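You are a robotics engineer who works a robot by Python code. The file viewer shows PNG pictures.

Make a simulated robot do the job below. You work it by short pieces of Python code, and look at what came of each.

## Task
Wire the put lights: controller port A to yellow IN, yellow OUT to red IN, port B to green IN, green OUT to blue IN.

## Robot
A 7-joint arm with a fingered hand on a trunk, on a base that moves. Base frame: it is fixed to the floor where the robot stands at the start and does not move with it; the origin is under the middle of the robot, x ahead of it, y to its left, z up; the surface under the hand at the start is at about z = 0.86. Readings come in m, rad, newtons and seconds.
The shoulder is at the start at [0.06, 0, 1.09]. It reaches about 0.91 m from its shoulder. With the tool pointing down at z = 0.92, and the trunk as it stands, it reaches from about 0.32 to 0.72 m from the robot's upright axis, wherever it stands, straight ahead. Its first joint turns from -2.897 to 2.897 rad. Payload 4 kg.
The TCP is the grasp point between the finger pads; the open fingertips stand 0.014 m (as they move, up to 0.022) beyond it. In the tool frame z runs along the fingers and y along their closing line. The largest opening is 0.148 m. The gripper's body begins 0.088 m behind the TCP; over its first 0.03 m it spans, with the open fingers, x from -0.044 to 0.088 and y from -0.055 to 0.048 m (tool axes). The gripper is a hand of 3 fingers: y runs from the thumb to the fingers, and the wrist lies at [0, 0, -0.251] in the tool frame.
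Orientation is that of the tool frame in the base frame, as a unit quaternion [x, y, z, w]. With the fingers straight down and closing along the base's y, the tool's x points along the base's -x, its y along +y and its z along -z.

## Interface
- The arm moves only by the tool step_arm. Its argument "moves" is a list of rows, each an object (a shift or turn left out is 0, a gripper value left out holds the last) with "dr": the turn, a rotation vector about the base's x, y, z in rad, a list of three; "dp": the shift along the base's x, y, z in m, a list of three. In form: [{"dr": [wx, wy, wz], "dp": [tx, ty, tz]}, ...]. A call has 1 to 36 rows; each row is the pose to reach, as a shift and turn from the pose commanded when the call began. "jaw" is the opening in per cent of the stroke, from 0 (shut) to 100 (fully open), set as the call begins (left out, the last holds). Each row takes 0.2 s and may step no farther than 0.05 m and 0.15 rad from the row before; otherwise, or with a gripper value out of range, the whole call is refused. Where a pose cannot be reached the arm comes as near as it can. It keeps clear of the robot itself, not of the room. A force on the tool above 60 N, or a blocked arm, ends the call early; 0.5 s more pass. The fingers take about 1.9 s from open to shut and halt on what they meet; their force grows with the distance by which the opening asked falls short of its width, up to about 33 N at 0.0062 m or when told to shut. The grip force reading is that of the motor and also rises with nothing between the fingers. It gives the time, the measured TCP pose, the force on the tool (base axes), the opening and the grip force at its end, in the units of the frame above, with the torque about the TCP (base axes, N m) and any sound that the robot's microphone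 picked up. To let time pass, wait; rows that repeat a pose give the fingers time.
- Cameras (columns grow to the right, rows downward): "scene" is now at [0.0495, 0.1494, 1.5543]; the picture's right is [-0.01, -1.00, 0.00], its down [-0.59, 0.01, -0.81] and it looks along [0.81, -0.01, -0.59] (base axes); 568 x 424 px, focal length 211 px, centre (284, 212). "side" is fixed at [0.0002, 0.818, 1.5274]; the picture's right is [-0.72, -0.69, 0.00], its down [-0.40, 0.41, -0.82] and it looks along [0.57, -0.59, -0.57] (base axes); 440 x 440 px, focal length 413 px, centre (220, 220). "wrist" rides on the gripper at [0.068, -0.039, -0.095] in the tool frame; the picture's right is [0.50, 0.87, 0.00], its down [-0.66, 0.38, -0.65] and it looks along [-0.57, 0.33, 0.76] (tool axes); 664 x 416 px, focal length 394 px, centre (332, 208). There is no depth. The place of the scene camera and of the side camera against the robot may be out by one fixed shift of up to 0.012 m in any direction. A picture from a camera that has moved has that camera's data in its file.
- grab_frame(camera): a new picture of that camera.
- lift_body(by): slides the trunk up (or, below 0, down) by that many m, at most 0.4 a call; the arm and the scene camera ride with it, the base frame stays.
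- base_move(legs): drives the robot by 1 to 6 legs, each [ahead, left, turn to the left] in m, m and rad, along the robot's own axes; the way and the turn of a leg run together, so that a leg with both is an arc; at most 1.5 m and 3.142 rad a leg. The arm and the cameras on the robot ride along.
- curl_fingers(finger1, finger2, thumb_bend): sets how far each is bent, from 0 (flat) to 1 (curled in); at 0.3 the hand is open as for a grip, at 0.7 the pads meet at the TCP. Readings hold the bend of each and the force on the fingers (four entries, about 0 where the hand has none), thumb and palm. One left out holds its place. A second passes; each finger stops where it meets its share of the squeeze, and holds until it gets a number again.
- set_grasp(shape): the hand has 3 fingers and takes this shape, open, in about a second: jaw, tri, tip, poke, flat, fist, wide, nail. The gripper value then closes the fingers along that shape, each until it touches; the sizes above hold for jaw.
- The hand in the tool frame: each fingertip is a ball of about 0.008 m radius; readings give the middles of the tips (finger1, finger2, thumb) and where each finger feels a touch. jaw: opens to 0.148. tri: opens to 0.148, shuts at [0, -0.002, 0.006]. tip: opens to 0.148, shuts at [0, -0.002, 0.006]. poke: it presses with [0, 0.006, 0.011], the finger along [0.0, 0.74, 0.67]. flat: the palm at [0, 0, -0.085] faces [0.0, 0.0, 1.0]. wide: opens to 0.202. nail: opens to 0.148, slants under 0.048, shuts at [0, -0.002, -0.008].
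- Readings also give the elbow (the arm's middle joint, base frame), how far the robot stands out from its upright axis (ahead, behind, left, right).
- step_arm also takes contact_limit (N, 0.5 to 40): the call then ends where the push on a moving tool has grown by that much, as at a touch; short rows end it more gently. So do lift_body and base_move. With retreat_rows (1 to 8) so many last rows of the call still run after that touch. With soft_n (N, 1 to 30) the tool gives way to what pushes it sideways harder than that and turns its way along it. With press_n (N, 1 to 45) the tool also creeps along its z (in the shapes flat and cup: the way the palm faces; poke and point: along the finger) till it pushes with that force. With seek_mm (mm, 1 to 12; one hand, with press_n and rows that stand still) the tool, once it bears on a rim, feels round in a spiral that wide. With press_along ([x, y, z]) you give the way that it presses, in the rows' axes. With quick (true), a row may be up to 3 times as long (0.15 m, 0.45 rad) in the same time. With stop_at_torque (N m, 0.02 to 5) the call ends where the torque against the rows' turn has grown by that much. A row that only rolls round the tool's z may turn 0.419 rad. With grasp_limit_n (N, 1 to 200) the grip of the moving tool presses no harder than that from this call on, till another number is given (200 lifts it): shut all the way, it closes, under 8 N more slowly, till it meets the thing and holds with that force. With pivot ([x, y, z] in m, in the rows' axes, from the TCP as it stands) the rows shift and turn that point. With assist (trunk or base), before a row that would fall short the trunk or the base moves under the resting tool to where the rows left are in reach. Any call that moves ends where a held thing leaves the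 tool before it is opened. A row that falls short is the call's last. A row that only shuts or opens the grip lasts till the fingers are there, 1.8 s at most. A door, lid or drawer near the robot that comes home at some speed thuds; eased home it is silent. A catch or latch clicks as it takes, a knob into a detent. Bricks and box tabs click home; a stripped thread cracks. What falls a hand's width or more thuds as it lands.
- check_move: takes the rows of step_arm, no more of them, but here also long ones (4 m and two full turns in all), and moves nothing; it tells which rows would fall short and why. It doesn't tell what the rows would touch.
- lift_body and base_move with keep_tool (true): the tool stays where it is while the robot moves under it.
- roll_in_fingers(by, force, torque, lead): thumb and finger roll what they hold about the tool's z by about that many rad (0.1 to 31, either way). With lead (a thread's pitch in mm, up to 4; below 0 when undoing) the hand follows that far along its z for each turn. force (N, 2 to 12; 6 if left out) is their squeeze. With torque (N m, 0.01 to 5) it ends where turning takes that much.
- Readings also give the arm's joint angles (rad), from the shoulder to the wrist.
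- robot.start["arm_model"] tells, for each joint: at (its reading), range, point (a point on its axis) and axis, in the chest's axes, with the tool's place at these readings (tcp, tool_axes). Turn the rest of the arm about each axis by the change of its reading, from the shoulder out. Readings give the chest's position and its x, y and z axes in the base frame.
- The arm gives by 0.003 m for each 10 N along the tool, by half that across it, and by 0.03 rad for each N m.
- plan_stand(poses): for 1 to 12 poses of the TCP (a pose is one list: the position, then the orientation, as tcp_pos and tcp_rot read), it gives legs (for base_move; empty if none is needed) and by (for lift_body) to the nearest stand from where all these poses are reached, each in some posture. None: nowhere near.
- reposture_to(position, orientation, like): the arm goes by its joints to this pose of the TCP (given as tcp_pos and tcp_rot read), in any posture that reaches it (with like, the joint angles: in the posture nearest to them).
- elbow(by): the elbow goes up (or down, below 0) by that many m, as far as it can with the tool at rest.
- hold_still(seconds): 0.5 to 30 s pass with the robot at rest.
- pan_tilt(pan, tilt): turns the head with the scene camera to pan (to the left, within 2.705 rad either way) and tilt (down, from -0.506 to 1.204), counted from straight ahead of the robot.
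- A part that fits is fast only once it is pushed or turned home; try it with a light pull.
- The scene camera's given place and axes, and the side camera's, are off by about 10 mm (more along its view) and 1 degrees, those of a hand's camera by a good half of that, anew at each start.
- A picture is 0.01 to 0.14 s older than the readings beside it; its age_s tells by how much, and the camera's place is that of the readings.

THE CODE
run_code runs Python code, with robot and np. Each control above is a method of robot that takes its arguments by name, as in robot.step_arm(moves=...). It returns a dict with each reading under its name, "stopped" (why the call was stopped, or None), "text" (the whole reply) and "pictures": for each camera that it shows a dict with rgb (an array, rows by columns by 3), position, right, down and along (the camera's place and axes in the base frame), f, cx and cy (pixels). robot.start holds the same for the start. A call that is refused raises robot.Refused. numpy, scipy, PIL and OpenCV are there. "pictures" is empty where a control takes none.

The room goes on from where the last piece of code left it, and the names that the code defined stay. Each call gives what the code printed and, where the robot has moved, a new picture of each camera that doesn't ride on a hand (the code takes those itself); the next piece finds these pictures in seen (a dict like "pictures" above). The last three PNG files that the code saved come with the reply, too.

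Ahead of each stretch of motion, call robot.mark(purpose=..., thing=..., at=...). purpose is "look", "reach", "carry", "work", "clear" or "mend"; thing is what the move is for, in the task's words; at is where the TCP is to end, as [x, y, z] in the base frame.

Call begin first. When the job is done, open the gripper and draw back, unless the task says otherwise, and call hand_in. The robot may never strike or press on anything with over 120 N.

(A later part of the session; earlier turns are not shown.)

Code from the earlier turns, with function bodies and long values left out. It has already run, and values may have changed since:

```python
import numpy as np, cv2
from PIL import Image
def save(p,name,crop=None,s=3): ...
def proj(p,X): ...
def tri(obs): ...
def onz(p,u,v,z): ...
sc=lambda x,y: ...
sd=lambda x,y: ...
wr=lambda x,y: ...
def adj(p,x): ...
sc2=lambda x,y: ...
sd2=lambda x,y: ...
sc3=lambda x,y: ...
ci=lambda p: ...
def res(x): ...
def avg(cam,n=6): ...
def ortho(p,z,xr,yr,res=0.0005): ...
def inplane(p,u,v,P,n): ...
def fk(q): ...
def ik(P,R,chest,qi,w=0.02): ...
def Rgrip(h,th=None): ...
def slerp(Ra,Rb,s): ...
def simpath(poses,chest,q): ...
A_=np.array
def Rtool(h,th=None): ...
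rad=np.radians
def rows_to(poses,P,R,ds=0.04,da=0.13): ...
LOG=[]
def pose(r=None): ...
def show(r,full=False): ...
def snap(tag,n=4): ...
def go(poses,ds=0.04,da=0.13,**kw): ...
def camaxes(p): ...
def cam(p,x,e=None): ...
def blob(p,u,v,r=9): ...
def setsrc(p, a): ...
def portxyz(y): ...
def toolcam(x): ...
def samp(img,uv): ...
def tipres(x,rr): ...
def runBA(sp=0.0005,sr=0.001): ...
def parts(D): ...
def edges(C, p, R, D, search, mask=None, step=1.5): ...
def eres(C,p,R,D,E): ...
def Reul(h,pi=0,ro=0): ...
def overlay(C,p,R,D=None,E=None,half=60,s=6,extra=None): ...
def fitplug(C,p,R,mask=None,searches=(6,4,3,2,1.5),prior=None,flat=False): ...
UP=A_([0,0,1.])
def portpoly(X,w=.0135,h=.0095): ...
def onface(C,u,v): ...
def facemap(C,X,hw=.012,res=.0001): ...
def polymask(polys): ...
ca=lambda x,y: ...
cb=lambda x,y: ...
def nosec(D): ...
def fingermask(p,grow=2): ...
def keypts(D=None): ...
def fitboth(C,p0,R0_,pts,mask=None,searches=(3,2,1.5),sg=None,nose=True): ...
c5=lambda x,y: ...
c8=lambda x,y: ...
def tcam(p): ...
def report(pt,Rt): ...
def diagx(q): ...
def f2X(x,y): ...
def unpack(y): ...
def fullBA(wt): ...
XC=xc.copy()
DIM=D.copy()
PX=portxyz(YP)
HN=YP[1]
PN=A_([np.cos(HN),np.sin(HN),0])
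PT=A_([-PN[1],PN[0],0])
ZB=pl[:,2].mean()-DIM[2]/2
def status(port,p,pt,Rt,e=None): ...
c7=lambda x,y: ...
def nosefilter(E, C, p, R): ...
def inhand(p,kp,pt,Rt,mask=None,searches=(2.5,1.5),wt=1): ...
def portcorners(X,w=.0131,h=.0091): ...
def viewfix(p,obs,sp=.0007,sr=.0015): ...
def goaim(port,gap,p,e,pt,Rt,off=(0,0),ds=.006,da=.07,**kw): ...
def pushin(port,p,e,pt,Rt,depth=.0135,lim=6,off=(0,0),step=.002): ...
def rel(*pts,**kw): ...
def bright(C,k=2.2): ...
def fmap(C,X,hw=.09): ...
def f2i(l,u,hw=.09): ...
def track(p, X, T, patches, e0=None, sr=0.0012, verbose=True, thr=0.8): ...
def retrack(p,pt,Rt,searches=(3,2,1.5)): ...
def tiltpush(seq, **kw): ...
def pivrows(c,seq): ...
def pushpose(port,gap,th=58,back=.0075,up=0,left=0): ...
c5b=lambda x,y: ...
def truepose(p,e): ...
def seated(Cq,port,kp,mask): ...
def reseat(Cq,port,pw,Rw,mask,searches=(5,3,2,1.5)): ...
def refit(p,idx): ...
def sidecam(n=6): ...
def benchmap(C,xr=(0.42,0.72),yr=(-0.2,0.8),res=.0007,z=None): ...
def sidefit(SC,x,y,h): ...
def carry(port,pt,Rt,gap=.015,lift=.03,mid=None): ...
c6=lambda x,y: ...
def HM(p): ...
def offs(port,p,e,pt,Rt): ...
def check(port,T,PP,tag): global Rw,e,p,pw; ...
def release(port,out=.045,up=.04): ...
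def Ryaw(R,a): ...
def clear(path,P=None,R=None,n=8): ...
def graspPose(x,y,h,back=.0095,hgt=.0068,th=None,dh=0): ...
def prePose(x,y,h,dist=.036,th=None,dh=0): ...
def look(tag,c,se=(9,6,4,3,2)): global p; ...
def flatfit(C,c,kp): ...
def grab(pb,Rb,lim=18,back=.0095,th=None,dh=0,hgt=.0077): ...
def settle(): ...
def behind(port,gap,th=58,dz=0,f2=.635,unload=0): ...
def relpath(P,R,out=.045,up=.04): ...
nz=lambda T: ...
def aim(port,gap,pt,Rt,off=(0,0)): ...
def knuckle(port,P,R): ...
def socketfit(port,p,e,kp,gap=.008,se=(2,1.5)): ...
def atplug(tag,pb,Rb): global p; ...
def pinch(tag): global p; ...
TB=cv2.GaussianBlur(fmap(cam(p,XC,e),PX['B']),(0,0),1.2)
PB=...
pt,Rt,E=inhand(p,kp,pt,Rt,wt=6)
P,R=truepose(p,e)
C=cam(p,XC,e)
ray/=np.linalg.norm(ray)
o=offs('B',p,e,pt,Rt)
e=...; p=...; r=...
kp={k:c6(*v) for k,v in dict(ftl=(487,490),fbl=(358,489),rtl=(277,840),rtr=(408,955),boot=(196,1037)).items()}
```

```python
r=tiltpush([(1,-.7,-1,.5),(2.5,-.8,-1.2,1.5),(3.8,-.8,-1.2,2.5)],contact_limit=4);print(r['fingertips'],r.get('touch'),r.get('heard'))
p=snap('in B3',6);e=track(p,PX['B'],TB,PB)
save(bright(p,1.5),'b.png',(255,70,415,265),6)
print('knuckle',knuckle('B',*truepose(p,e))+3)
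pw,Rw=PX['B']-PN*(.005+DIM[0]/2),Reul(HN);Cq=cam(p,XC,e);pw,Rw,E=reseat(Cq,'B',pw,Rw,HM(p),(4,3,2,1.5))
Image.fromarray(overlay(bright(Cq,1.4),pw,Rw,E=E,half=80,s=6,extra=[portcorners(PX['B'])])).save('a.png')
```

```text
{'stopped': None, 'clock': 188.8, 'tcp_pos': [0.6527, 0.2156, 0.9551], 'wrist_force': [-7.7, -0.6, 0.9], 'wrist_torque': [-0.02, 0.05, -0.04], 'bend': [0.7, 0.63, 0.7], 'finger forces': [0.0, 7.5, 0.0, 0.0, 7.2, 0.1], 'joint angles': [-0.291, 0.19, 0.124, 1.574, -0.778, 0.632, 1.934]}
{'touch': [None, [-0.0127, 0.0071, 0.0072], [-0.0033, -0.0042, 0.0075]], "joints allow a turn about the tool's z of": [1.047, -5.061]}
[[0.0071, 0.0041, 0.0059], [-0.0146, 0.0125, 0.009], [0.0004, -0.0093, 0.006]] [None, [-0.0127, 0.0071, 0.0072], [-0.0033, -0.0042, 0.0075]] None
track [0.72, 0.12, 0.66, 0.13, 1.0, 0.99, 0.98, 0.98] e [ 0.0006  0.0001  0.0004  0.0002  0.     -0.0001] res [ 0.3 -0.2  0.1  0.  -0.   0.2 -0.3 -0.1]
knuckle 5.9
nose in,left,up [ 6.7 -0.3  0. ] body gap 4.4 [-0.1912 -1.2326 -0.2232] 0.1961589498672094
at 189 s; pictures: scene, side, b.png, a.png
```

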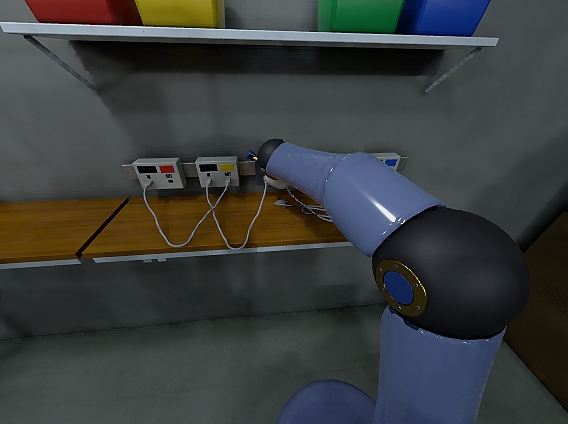

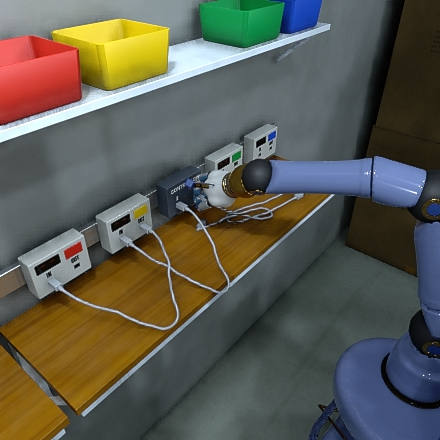

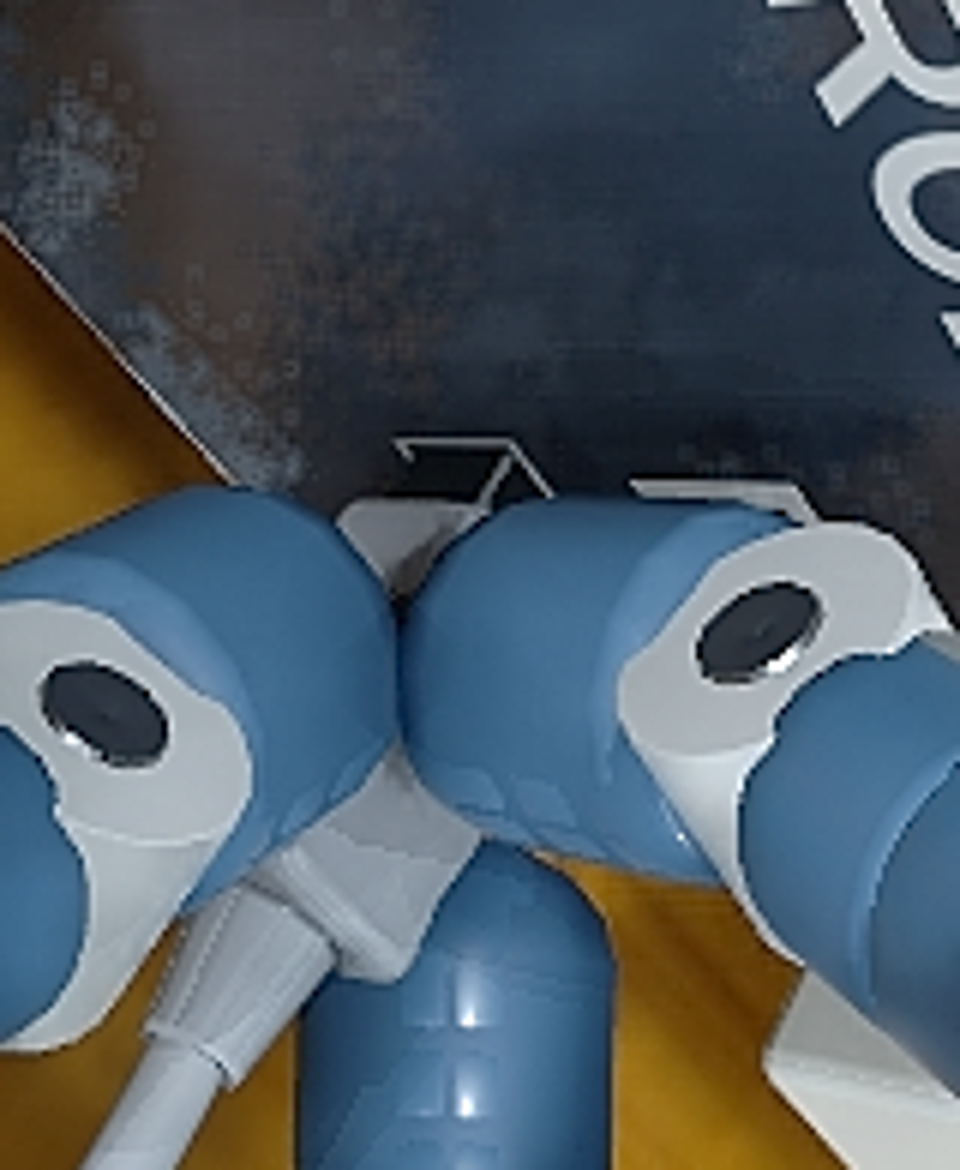

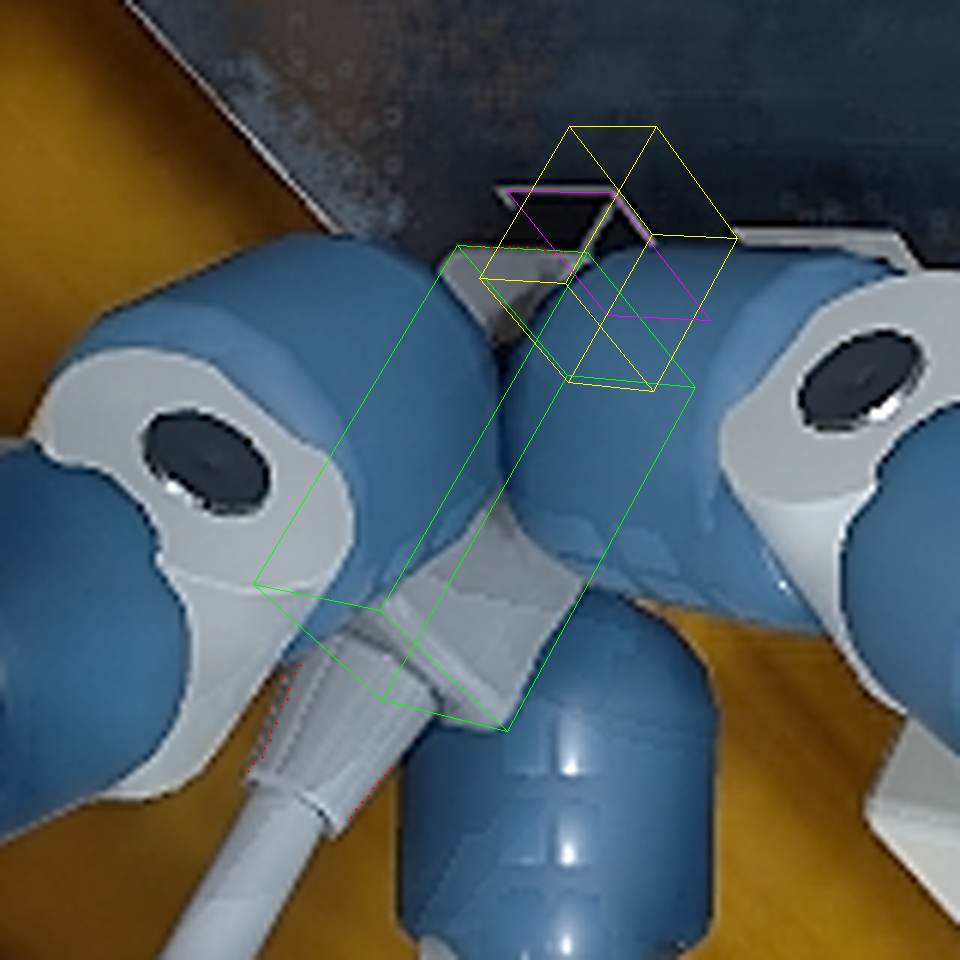

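```python
r=behind('B',.005,th=58,f2=.62,unload=3.7)
pw,Rw=PX['B']-PN*(.0048+DIM[0]/2),Reul(HN)
settle();check('B',TB,PB,'behind B');print('knuckle',knuckle('B',*truepose(p,e))+3)
```

```text
{'stopped': None, 'clock': 189.3, 'tcp_pos': [0.6514, 0.2164, 0.9547], 'wrist_force': [-1.3, -0.1, 0.4], 'wrist_torque': [0.01, 0.01, 0.03], 'bend': [0.7, 0.63, 0.7], 'finger forces': [0.0, 6.9, 0.1, 0.1, 7.4, 0.0], 'joint angles': [-0.293, 0.183, 0.122, 1.587, -0.785, 0.627, 1.941]}
{'touch': [None, [-0.0118, 0.0079, 0.0074], [-0.0022, -0.0046, 0.0071]], "joints allow a turn about the tool's z of": [1.047, -5.061]}
{'stopped': None, 'clock': 190.4, 'tcp_pos': [0.6517, 0.2159, 0.9542], 'wrist_force': [-0.1, -0.9, -0.5], 'wrist_torque': [0.04, 0.03, 0.02], 'bend': [0.66, 0.62, 0.65], 'finger forces': [0.1, 0.0, 0.0, 0.0, 0.0, 0.1], 'joint angles': [-0.293, 0.183, 0.12, 1.587, -0.785, 0.625, 1.943]}
{'mean force': [-0.28, 0.11, 0.16]}
[[0.0132, 0.0069, 0.0065], [-0.0196, 0.0122, 0.006], [-0.0003, -0.0175, 0.006]]
{'stopped': None, 'clock': 191.6, 'tcp_pos': [0.6411, 0.2074, 0.9522], 'wrist_force': [0.4, 0.0, -0.7], 'wrist_torque': [0.01, 0.01, 0.02], 'bend': [0.66, 0.62, 0.65], 'finger forces': [0.0, 0.0, 0.0, 0.1, 0.0, 0.0], 'joint angles': [-0.178, 0.086, 0.136, 1.747, -0.59, 0.368, 1.716]}
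{"joints allow a turn about the tool's z of": [1.396, -4.887]}
track [0.81, 0.79, 0.19, 0.99, 0.99, 1.0, 1.0, 0.99] e [-0.0007 -0.0002  0.0001  0.0001 -0.0002 -0.0001] res [ 0.2 -0.3 -0.1  0.  -0.2 -0.3  0.   0.   0.1  0.3 -0.1  0.2]
nose in,left,up [5.6 0.2 0.4] body gap 5.5 [-1.1473 -0.6126  0.6129] 0.08883521801465655
plug in V [-0.002  -0.0045  0.0221] yaw,pitch,roll deg [-1.4671 -0.77    0.7607] nose V [-0.0013 -0.0179  0.043 ]
  tip in plug frame [-0.0075 -0.0013  0.0172]
  tip in plug frame [-0.0213 -0.023  -0.0039]
  tip in plug frame [-0.0212  0.0125 -0.0028]
knuckle 21.6
at 192 s; pictures: scene, side, a.png
```

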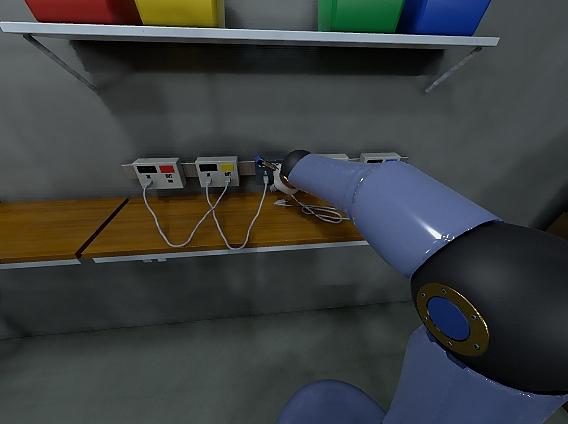

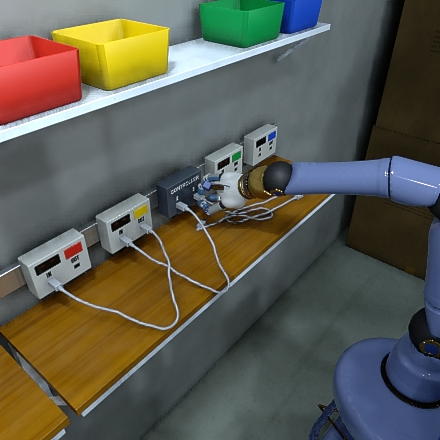

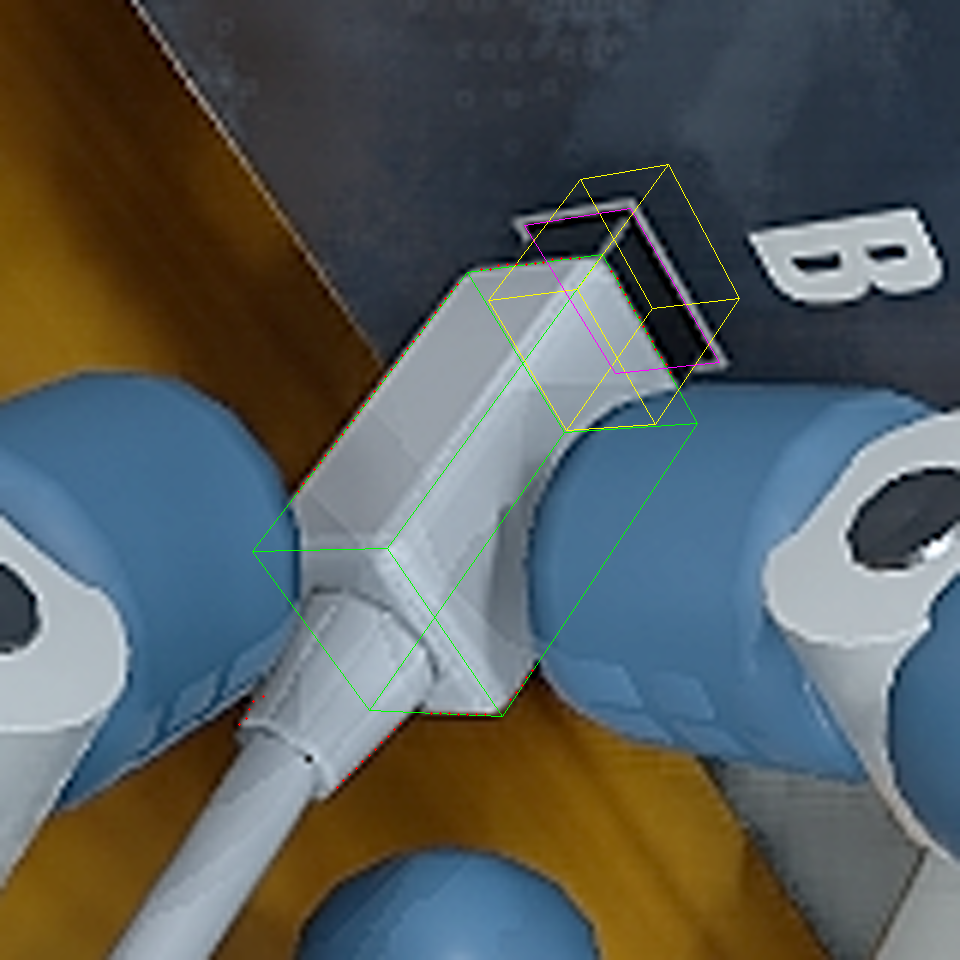

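```python
def seat(port,T,PP,left=0,up=0,n=14.5):
    global pw,Rw
    r=robot.curl_fingers(finger2=0.695,thumb_bend=0.685);show(r);print(r['fingertips'])
    r=rel(*[(a_,left,up) for a_ in np.linspace(1,n,6)],contact_limit=17);print(r['fingertips'],r.get('touch'),r.get('heard'))
    pw,Rw=PX[port]-PN*((.0007 if r.get('heard') else .004)+DIM[0]/2),Reul(HN)
    check(port,T,PP,'seat '+port);print('knuckle',knuckle(port,*truepose(p,e)));return r
r=seat('B',TB,PB,left=1.4)
```

```text
{'stopped': None, 'clock': 192.9, 'tcp_pos': [0.6408, 0.2072, 0.9519], 'wrist_force': [-1.3, 0.0, -0.2], 'wrist_torque': [-0.01, -0.01, -0.01], 'bend': [0.66, 0.67, 0.68], 'finger forces': [0.1, 1.2, 0.1, 0.0, 1.5, 0.0], 'joint angles': [-0.178, 0.086, 0.138, 1.749, -0.586, 0.368, 1.712]}
{'mean force': [-0.7, 0.34, -0.04], 'touch': [None, [-0.0076, 0.0009, 0.0069], [-0.0023, -0.006, 0.0095]]}
[[0.0132, 0.0069, 0.0065], [-0.0123, 0.0074, 0.0072], [0.0004, -0.0107, 0.0067]]
{'stopped': "stopped in row 6: the force on the tool changed by as much as was asked; the commanded pose now lies on the row's line, as far along as the tool got", 'clock': 194.9, 'tcp_pos': [0.6465, 0.2086, 0.9523], 'wrist_force': [-5.5, -2.8, -0.7], 'wrist_torque': [0.01, 0.06, -0.03], 'bend': [0.66, 0.68, 0.66], 'finger forces': [0.0, 6.2, 0.0, 0.1, 0.1, 0.1], 'joint angles': [-0.178, 0.108, 0.14, 1.714, -0.578, 0.389, 1.703]}
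{'touch': [None, [-0.0061, 0.0039, 0.01], None], "joints allow a turn about the tool's z of": [1.396, -4.887], 'heard': 'snap', 'stopped in row 6': "the force on the tool changed by as much as was asked; the commanded pose now lies on the row's line, as far along as the tool got"}
[[0.0132, 0.0069, 0.0065], [-0.0102, 0.0057, 0.0069], [0.0001, -0.0141, 0.0048]] [None, [-0.0061, 0.0039, 0.01], None] snap
track [0.03, -0.05, 0.02, 0.97, 1.0, 1.0, 1.0, 0.99] e [-0.0004 -0.0005 -0.     -0.0001 -0.     -0.    ] res [ 0.2  0.1 -0.2 -0.1 -0.  -0.   0.1  0.1 -0.   0. ]
nose in,left,up [11.2  0.2 -0. ] body gap -0.1 [-0.4012  0.6163  0.1917] 0.06698526895547374
plug in V [-0.0013 -0.0047  0.0218] yaw,pitch,roll deg [-0.4521 -0.1529  0.2482] nose V [-0.0011 -0.0179  0.0428]
  tip in plug frame [-0.0075 -0.0006  0.0168]
  tip in plug frame [-0.0182 -0.0115 -0.0011]
  tip in plug frame [-0.0207  0.0108 -0.0009]
  touch [-0.0142 -0.0078 -0.0005]
knuckle 12.4
at 195 s; pictures: scene, side, a.png
```

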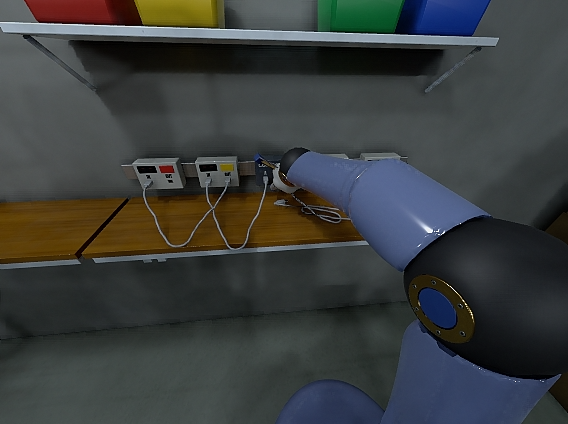

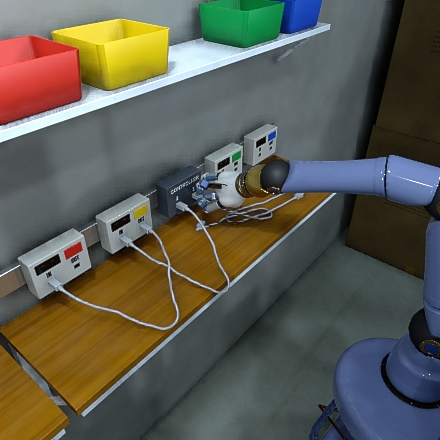

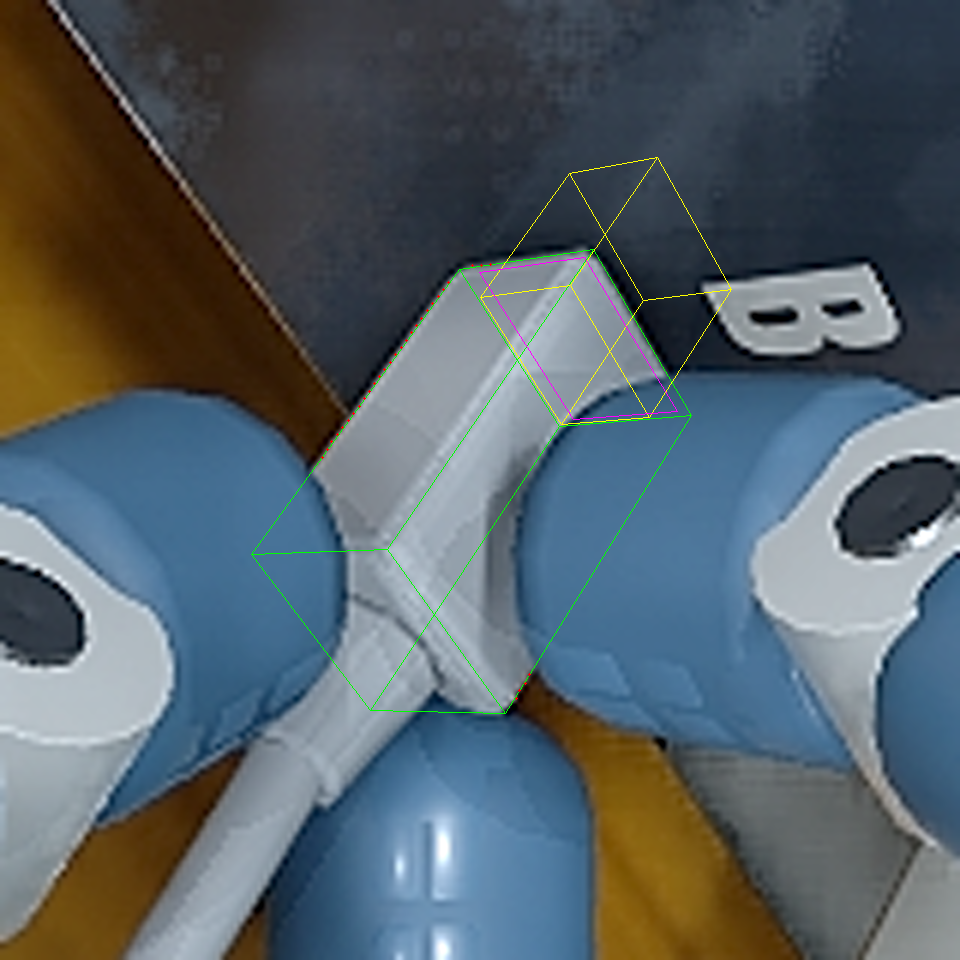

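```python
r=release('B',out=.05,up=.045)
settle();p=snap('left B',8);e=track(p,PX['B'],TB,PB)
save(bright(p,1.3),'a.png',None,2)
SC=sidecam(8);Image.fromarray(benchmap(SC,(0.44,0.74),(-0.2,0.3),res=.0004)).save('b.png')
Image.fromarray(SC['rgb']).crop((170,160,330,280)).resize((1280,960),Image.BICUBIC).save('c.png')
```

```text
{'stopped': None, 'clock': 196.6, 'tcp_pos': [0.5989, 0.2058, 0.9986], 'wrist_force': [0.0, 1.0, 0.6], 'wrist_torque': [-0.02, 0.01, 0.05], 'bend': [0.63, 0.63, 0.63], 'finger forces': [0.0, 0.0, 0.0, 0.0, 0.0, 0.1], 'joint angles': [-0.188, -0.042, 0.147, 1.747, -0.468, 0.489, 1.607]}
{"joints allow a turn about the tool's z of": [1.396, -4.538]}
track [0.05, 0.03, -0.03, 0.99, 1.0, 0.99, 0.99, 0.99] e [ 0.0001  0.     -0.0001  0.0001 -0.     -0.    ] res [-0.1 -0.3  0.1  0.1  0.1  0.1  0.1  0.2 -0.2 -0.1]
at 197 s; pictures: scene, side, a.png, b.png, c.png
```

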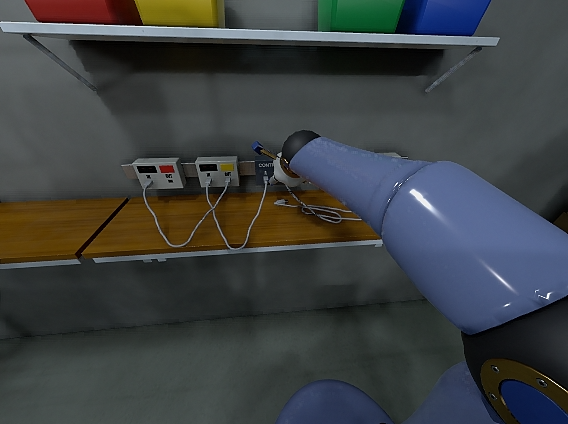

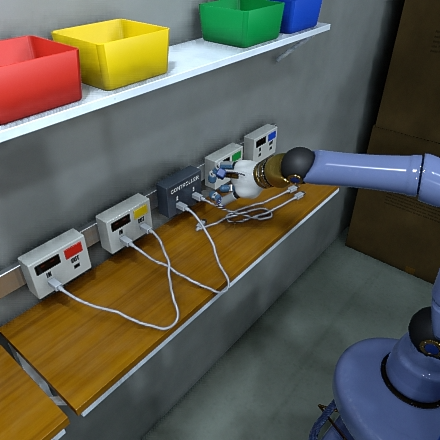

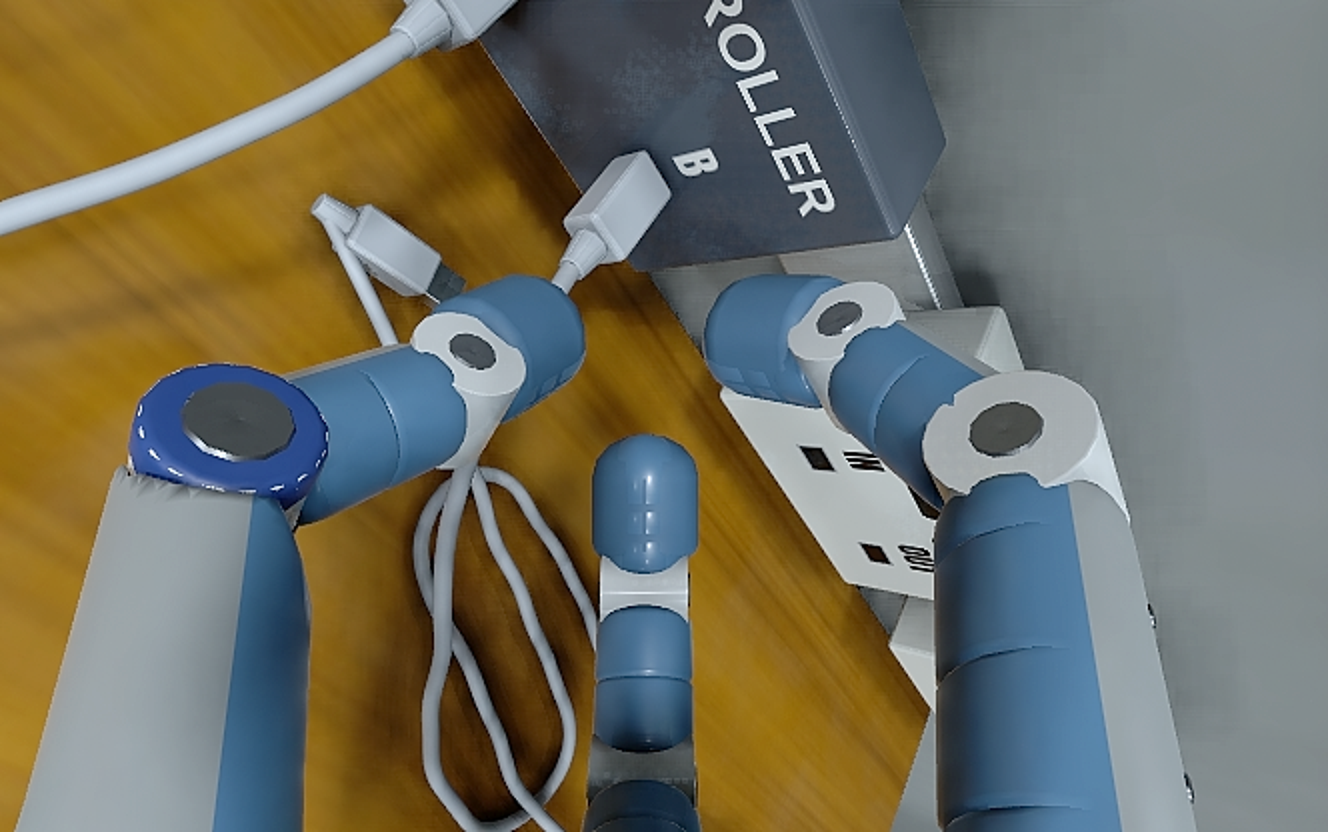

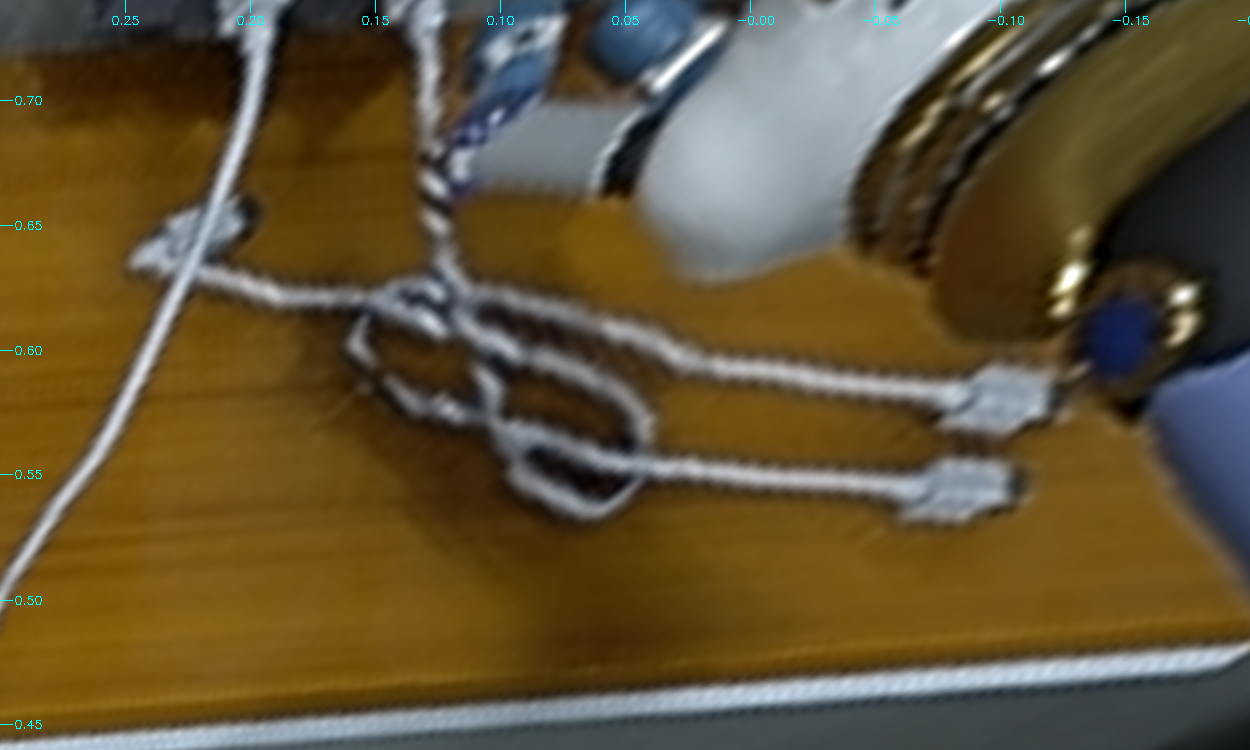

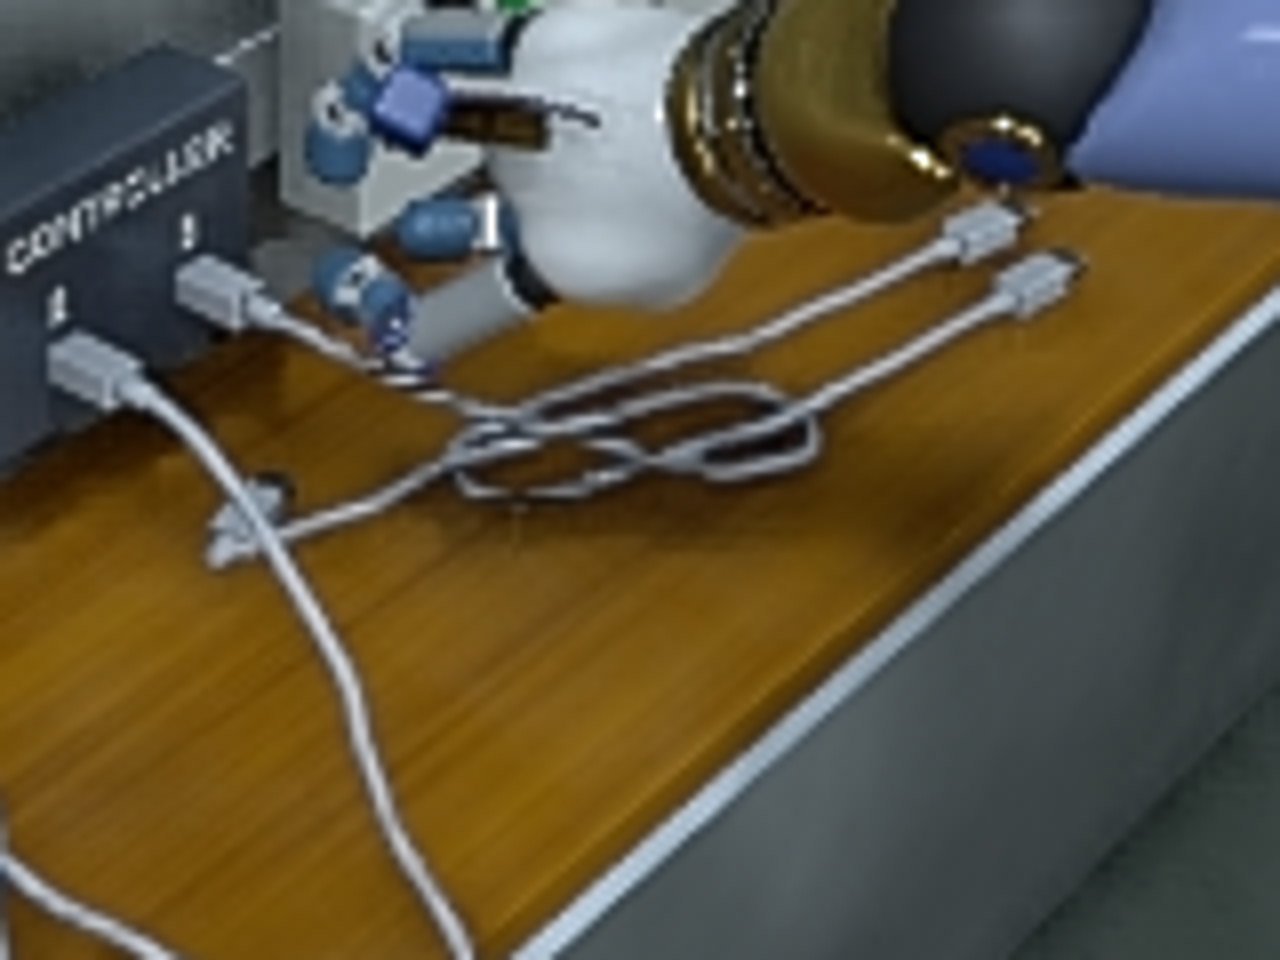

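```python
save(bright(p,1.3),'a.png',(140,80,250,190),9)
pB=[l for l in LOG if l['tag']=='pre B'][0]
save(bright(pB,1.5),'b.png',(145,115,265,225),8)
print([l['tag'] for l in LOG[-10:]])
l=[l for l in LOG if l['tag']=='behind B'][0];save(bright(l,1.5),'c.png',None,2)
```

```text
['shut c3b', 'firm c3b', 'pre B', 'near B', 'in B', 'in B2', 'in B3', 'behind B', 'seat B', 'left B']
at 197 s; pictures: a.png, b.png, c.png
```

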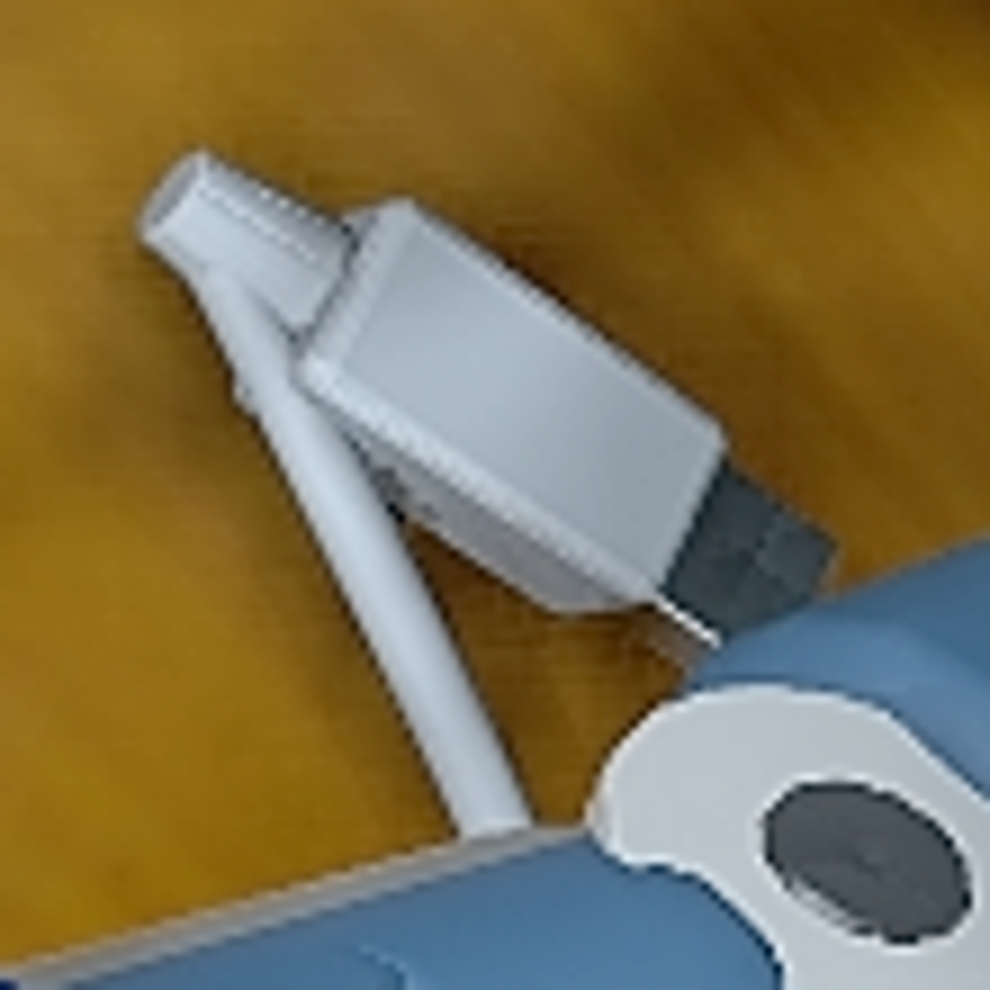

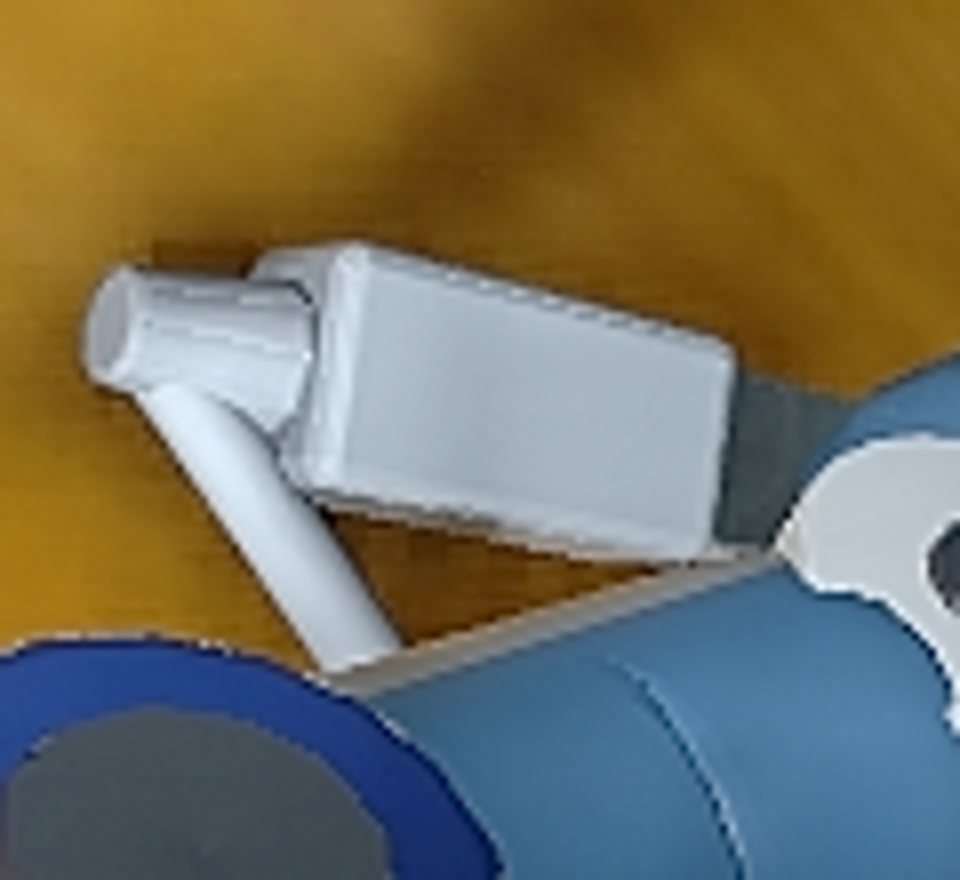

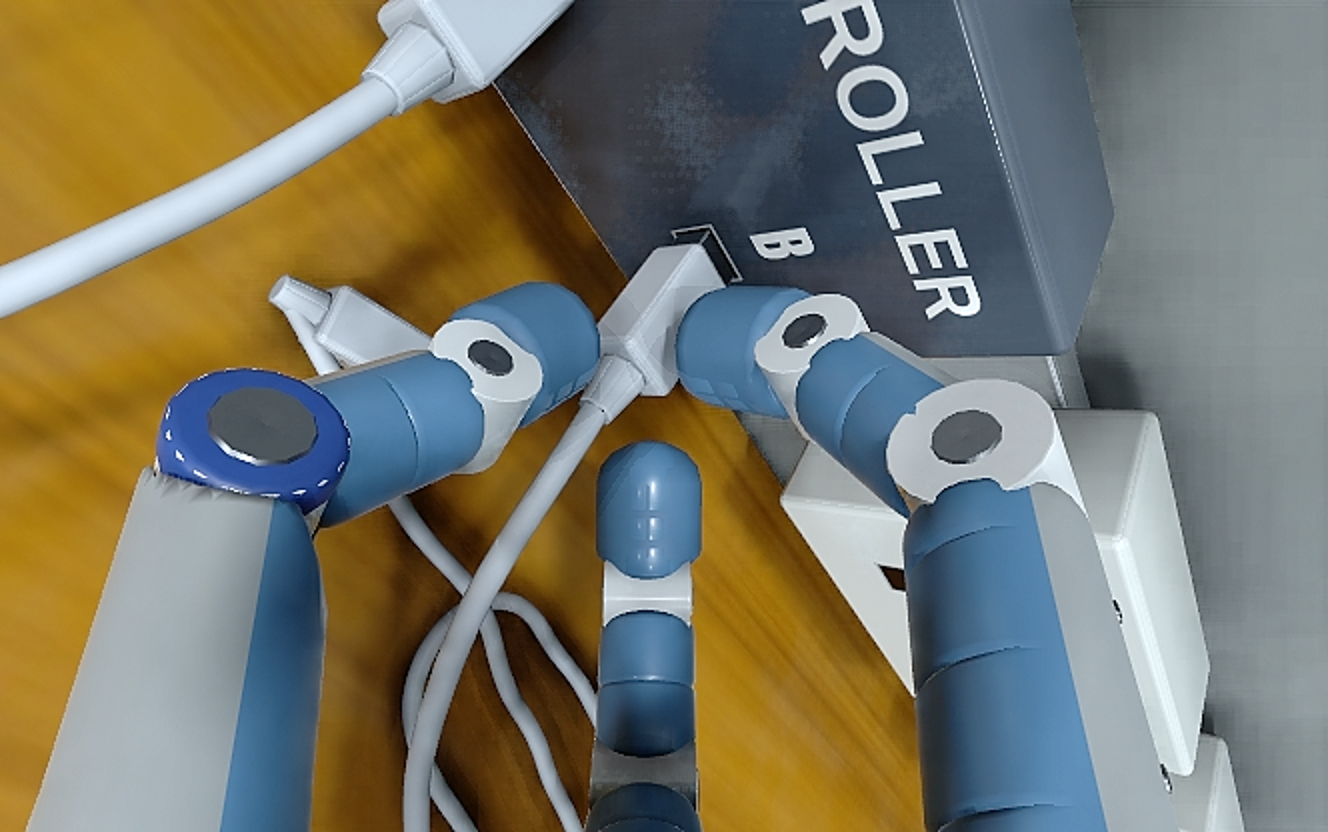

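```python
C=cam(p,XC,e)
c9=lambda u,v:(140+u/9,80+v/9)
kp={k:c9(*v) for k,v in dict(rtl=(412,203),rtr=(305,378),ftl=(725,440),ftr=(652,595),ntl=(836,545),boot=(172,195),fbr=(555,607)).items()}
pb,Rb=flatfit(C,(.645,.22,rad(-60)),kp)
def rayof(C,u,v):
    d=C['along']+C['right']*(u-C['cx'])/C['f']+C['down']*(v-C['cy'])/C['f'];return C['position'],d/np.linalg.norm(d)
def onz(C,u,v,z):
    o,d=rayof(C,u,v);return o+d*(z-o[2])/d[2]
sidepts=A_([(280,315),(350,360),(420,392),(490,412),(560,432),(620,448),(660,462),(700,473),(740,476),(800,460)])/8+[170,160]
from scipy.spatial import cKDTree
sp=np.concatenate([np.linspace(a_,b_,30) for a_,b_ in zip(sidepts[:-1],sidepts[1:])]);tr=cKDTree(sp)
BS=[]
for u,v in[(565,278),(462,480),(447,540),(441,610),(438,680),(430,740),(440,790),(470,825)]:
    zs=np.linspace(ZB+.002,.95,200);Xs=A_([onz(C,u/2,v/2,z) for z in zs]);d_,_=tr.query(proj(SC,Xs));i=d_.argmin();BS.append(Xs[i]);print(np.round(Xs[i],3),round(d_[i],2))
print('c3a strand');
for u,v in[(335,240),(360,280),(390,340),(480,480),(497,545),(525,610),(555,690),(568,740),(545,795),(510,822)]: print(np.round(onz(C,u/2,v/2,ZB+.004),3),end=' ')
print('\nc4');
for u,v in[(555,830),(510,775),(470,670),(425,590),(418,540),(440,490),(495,476),(530,510),(560,560),(595,630)]: print(np.round(onz(C,u/2,v/2,ZB+.003),3),end=' ')
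Image.fromarray(ortho(bright(C,1.3),ZB+.003,(.48,.74),(-.02,.3),.0003)).save('a.png')
```

```text
[0.6455 0.2224 0.8682] -70.42097247735882 [-0.8 -0.6  0.6 -0.3  0.4 -0.7 -0.6  0.9 -0.2 -0.  -0.   0.1  0.7  0.8 -0.2]
[0.64  0.209 0.944] 0.11
[0.596 0.181 0.921] 0.04
[0.584 0.171 0.916] 0.12
[0.573 0.151 0.904] 0.03
[0.562 0.127 0.889] 0.05
[0.549 0.107 0.877] 0.0
[0.54  0.086 0.87 ] 0.01
[0.538 0.062 0.865] 0.34
c3a strand
[0.635 0.234 0.866] [0.634 0.221 0.866] [0.629 0.202 0.866] [0.621 0.146 0.866] [0.61  0.125 0.866] [0.602 0.098 0.866] [0.59  0.064 0.866] [0.58  0.044 0.866] [0.56  0.039 0.866] [0.546 0.047 0.866] 
c4
[0.553 0.024 0.865] [0.558 0.059 0.865] [0.575 0.101 0.865] [0.583 0.135 0.865] [0.593 0.149 0.865] [0.609 0.155 0.865] [0.627 0.142 0.865] [0.629 0.122 0.865] [0.625 0.097 0.865] [0.617 0.063 0.865]
at 197 s; pictures: a.png
```

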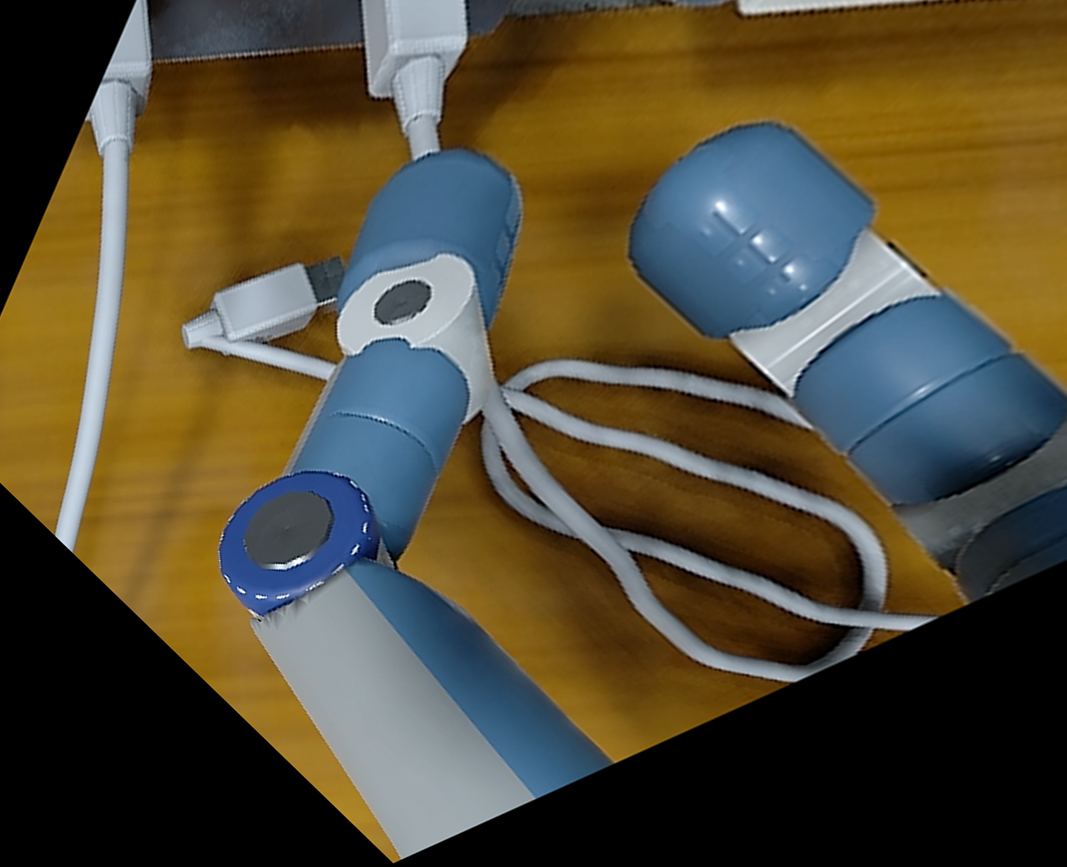

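```python
robot.mark(purpose='mend',thing='lead of the plug for green IN',at=[.626,.185,.875])
r=robot.curl_fingers(finger1=0.0,finger2=0.652,thumb_bend=0.652);show(r);print(r['fingertips'])
settle();p=snap('flat f1',4);save(bright(p,1.3),'a.png',None,2)
SC=sidecam(4);Image.fromarray(SC['rgb']).crop((160,110,320,230)).resize((1280,960),Image.BICUBIC).save('c.png')
```

```text
{'stopped': None, 'clock': 197.8, 'tcp_pos': [0.5991, 0.2058, 0.9985], 'wrist_force': [-0.2, 0.6, -0.3], 'wrist_torque': [-0.03, -0.04, 0.0], 'bend': [0.51, 0.65, 0.65], 'finger forces': [0.0, 0.0, 0.0, 0.0, 0.1, 0.1], 'joint angles': [-0.188, -0.042, 0.147, 1.747, -0.469, 0.49, 1.607]}
{'mean force': [0.0, 0.07, 0.16]}
[[0.0358, 0.0213, 0.01], [-0.015, 0.0087, 0.0057], [-0.0001, -0.0168, 0.0062]]
at 198 s; pictures: scene, side, a.png, c.png
```

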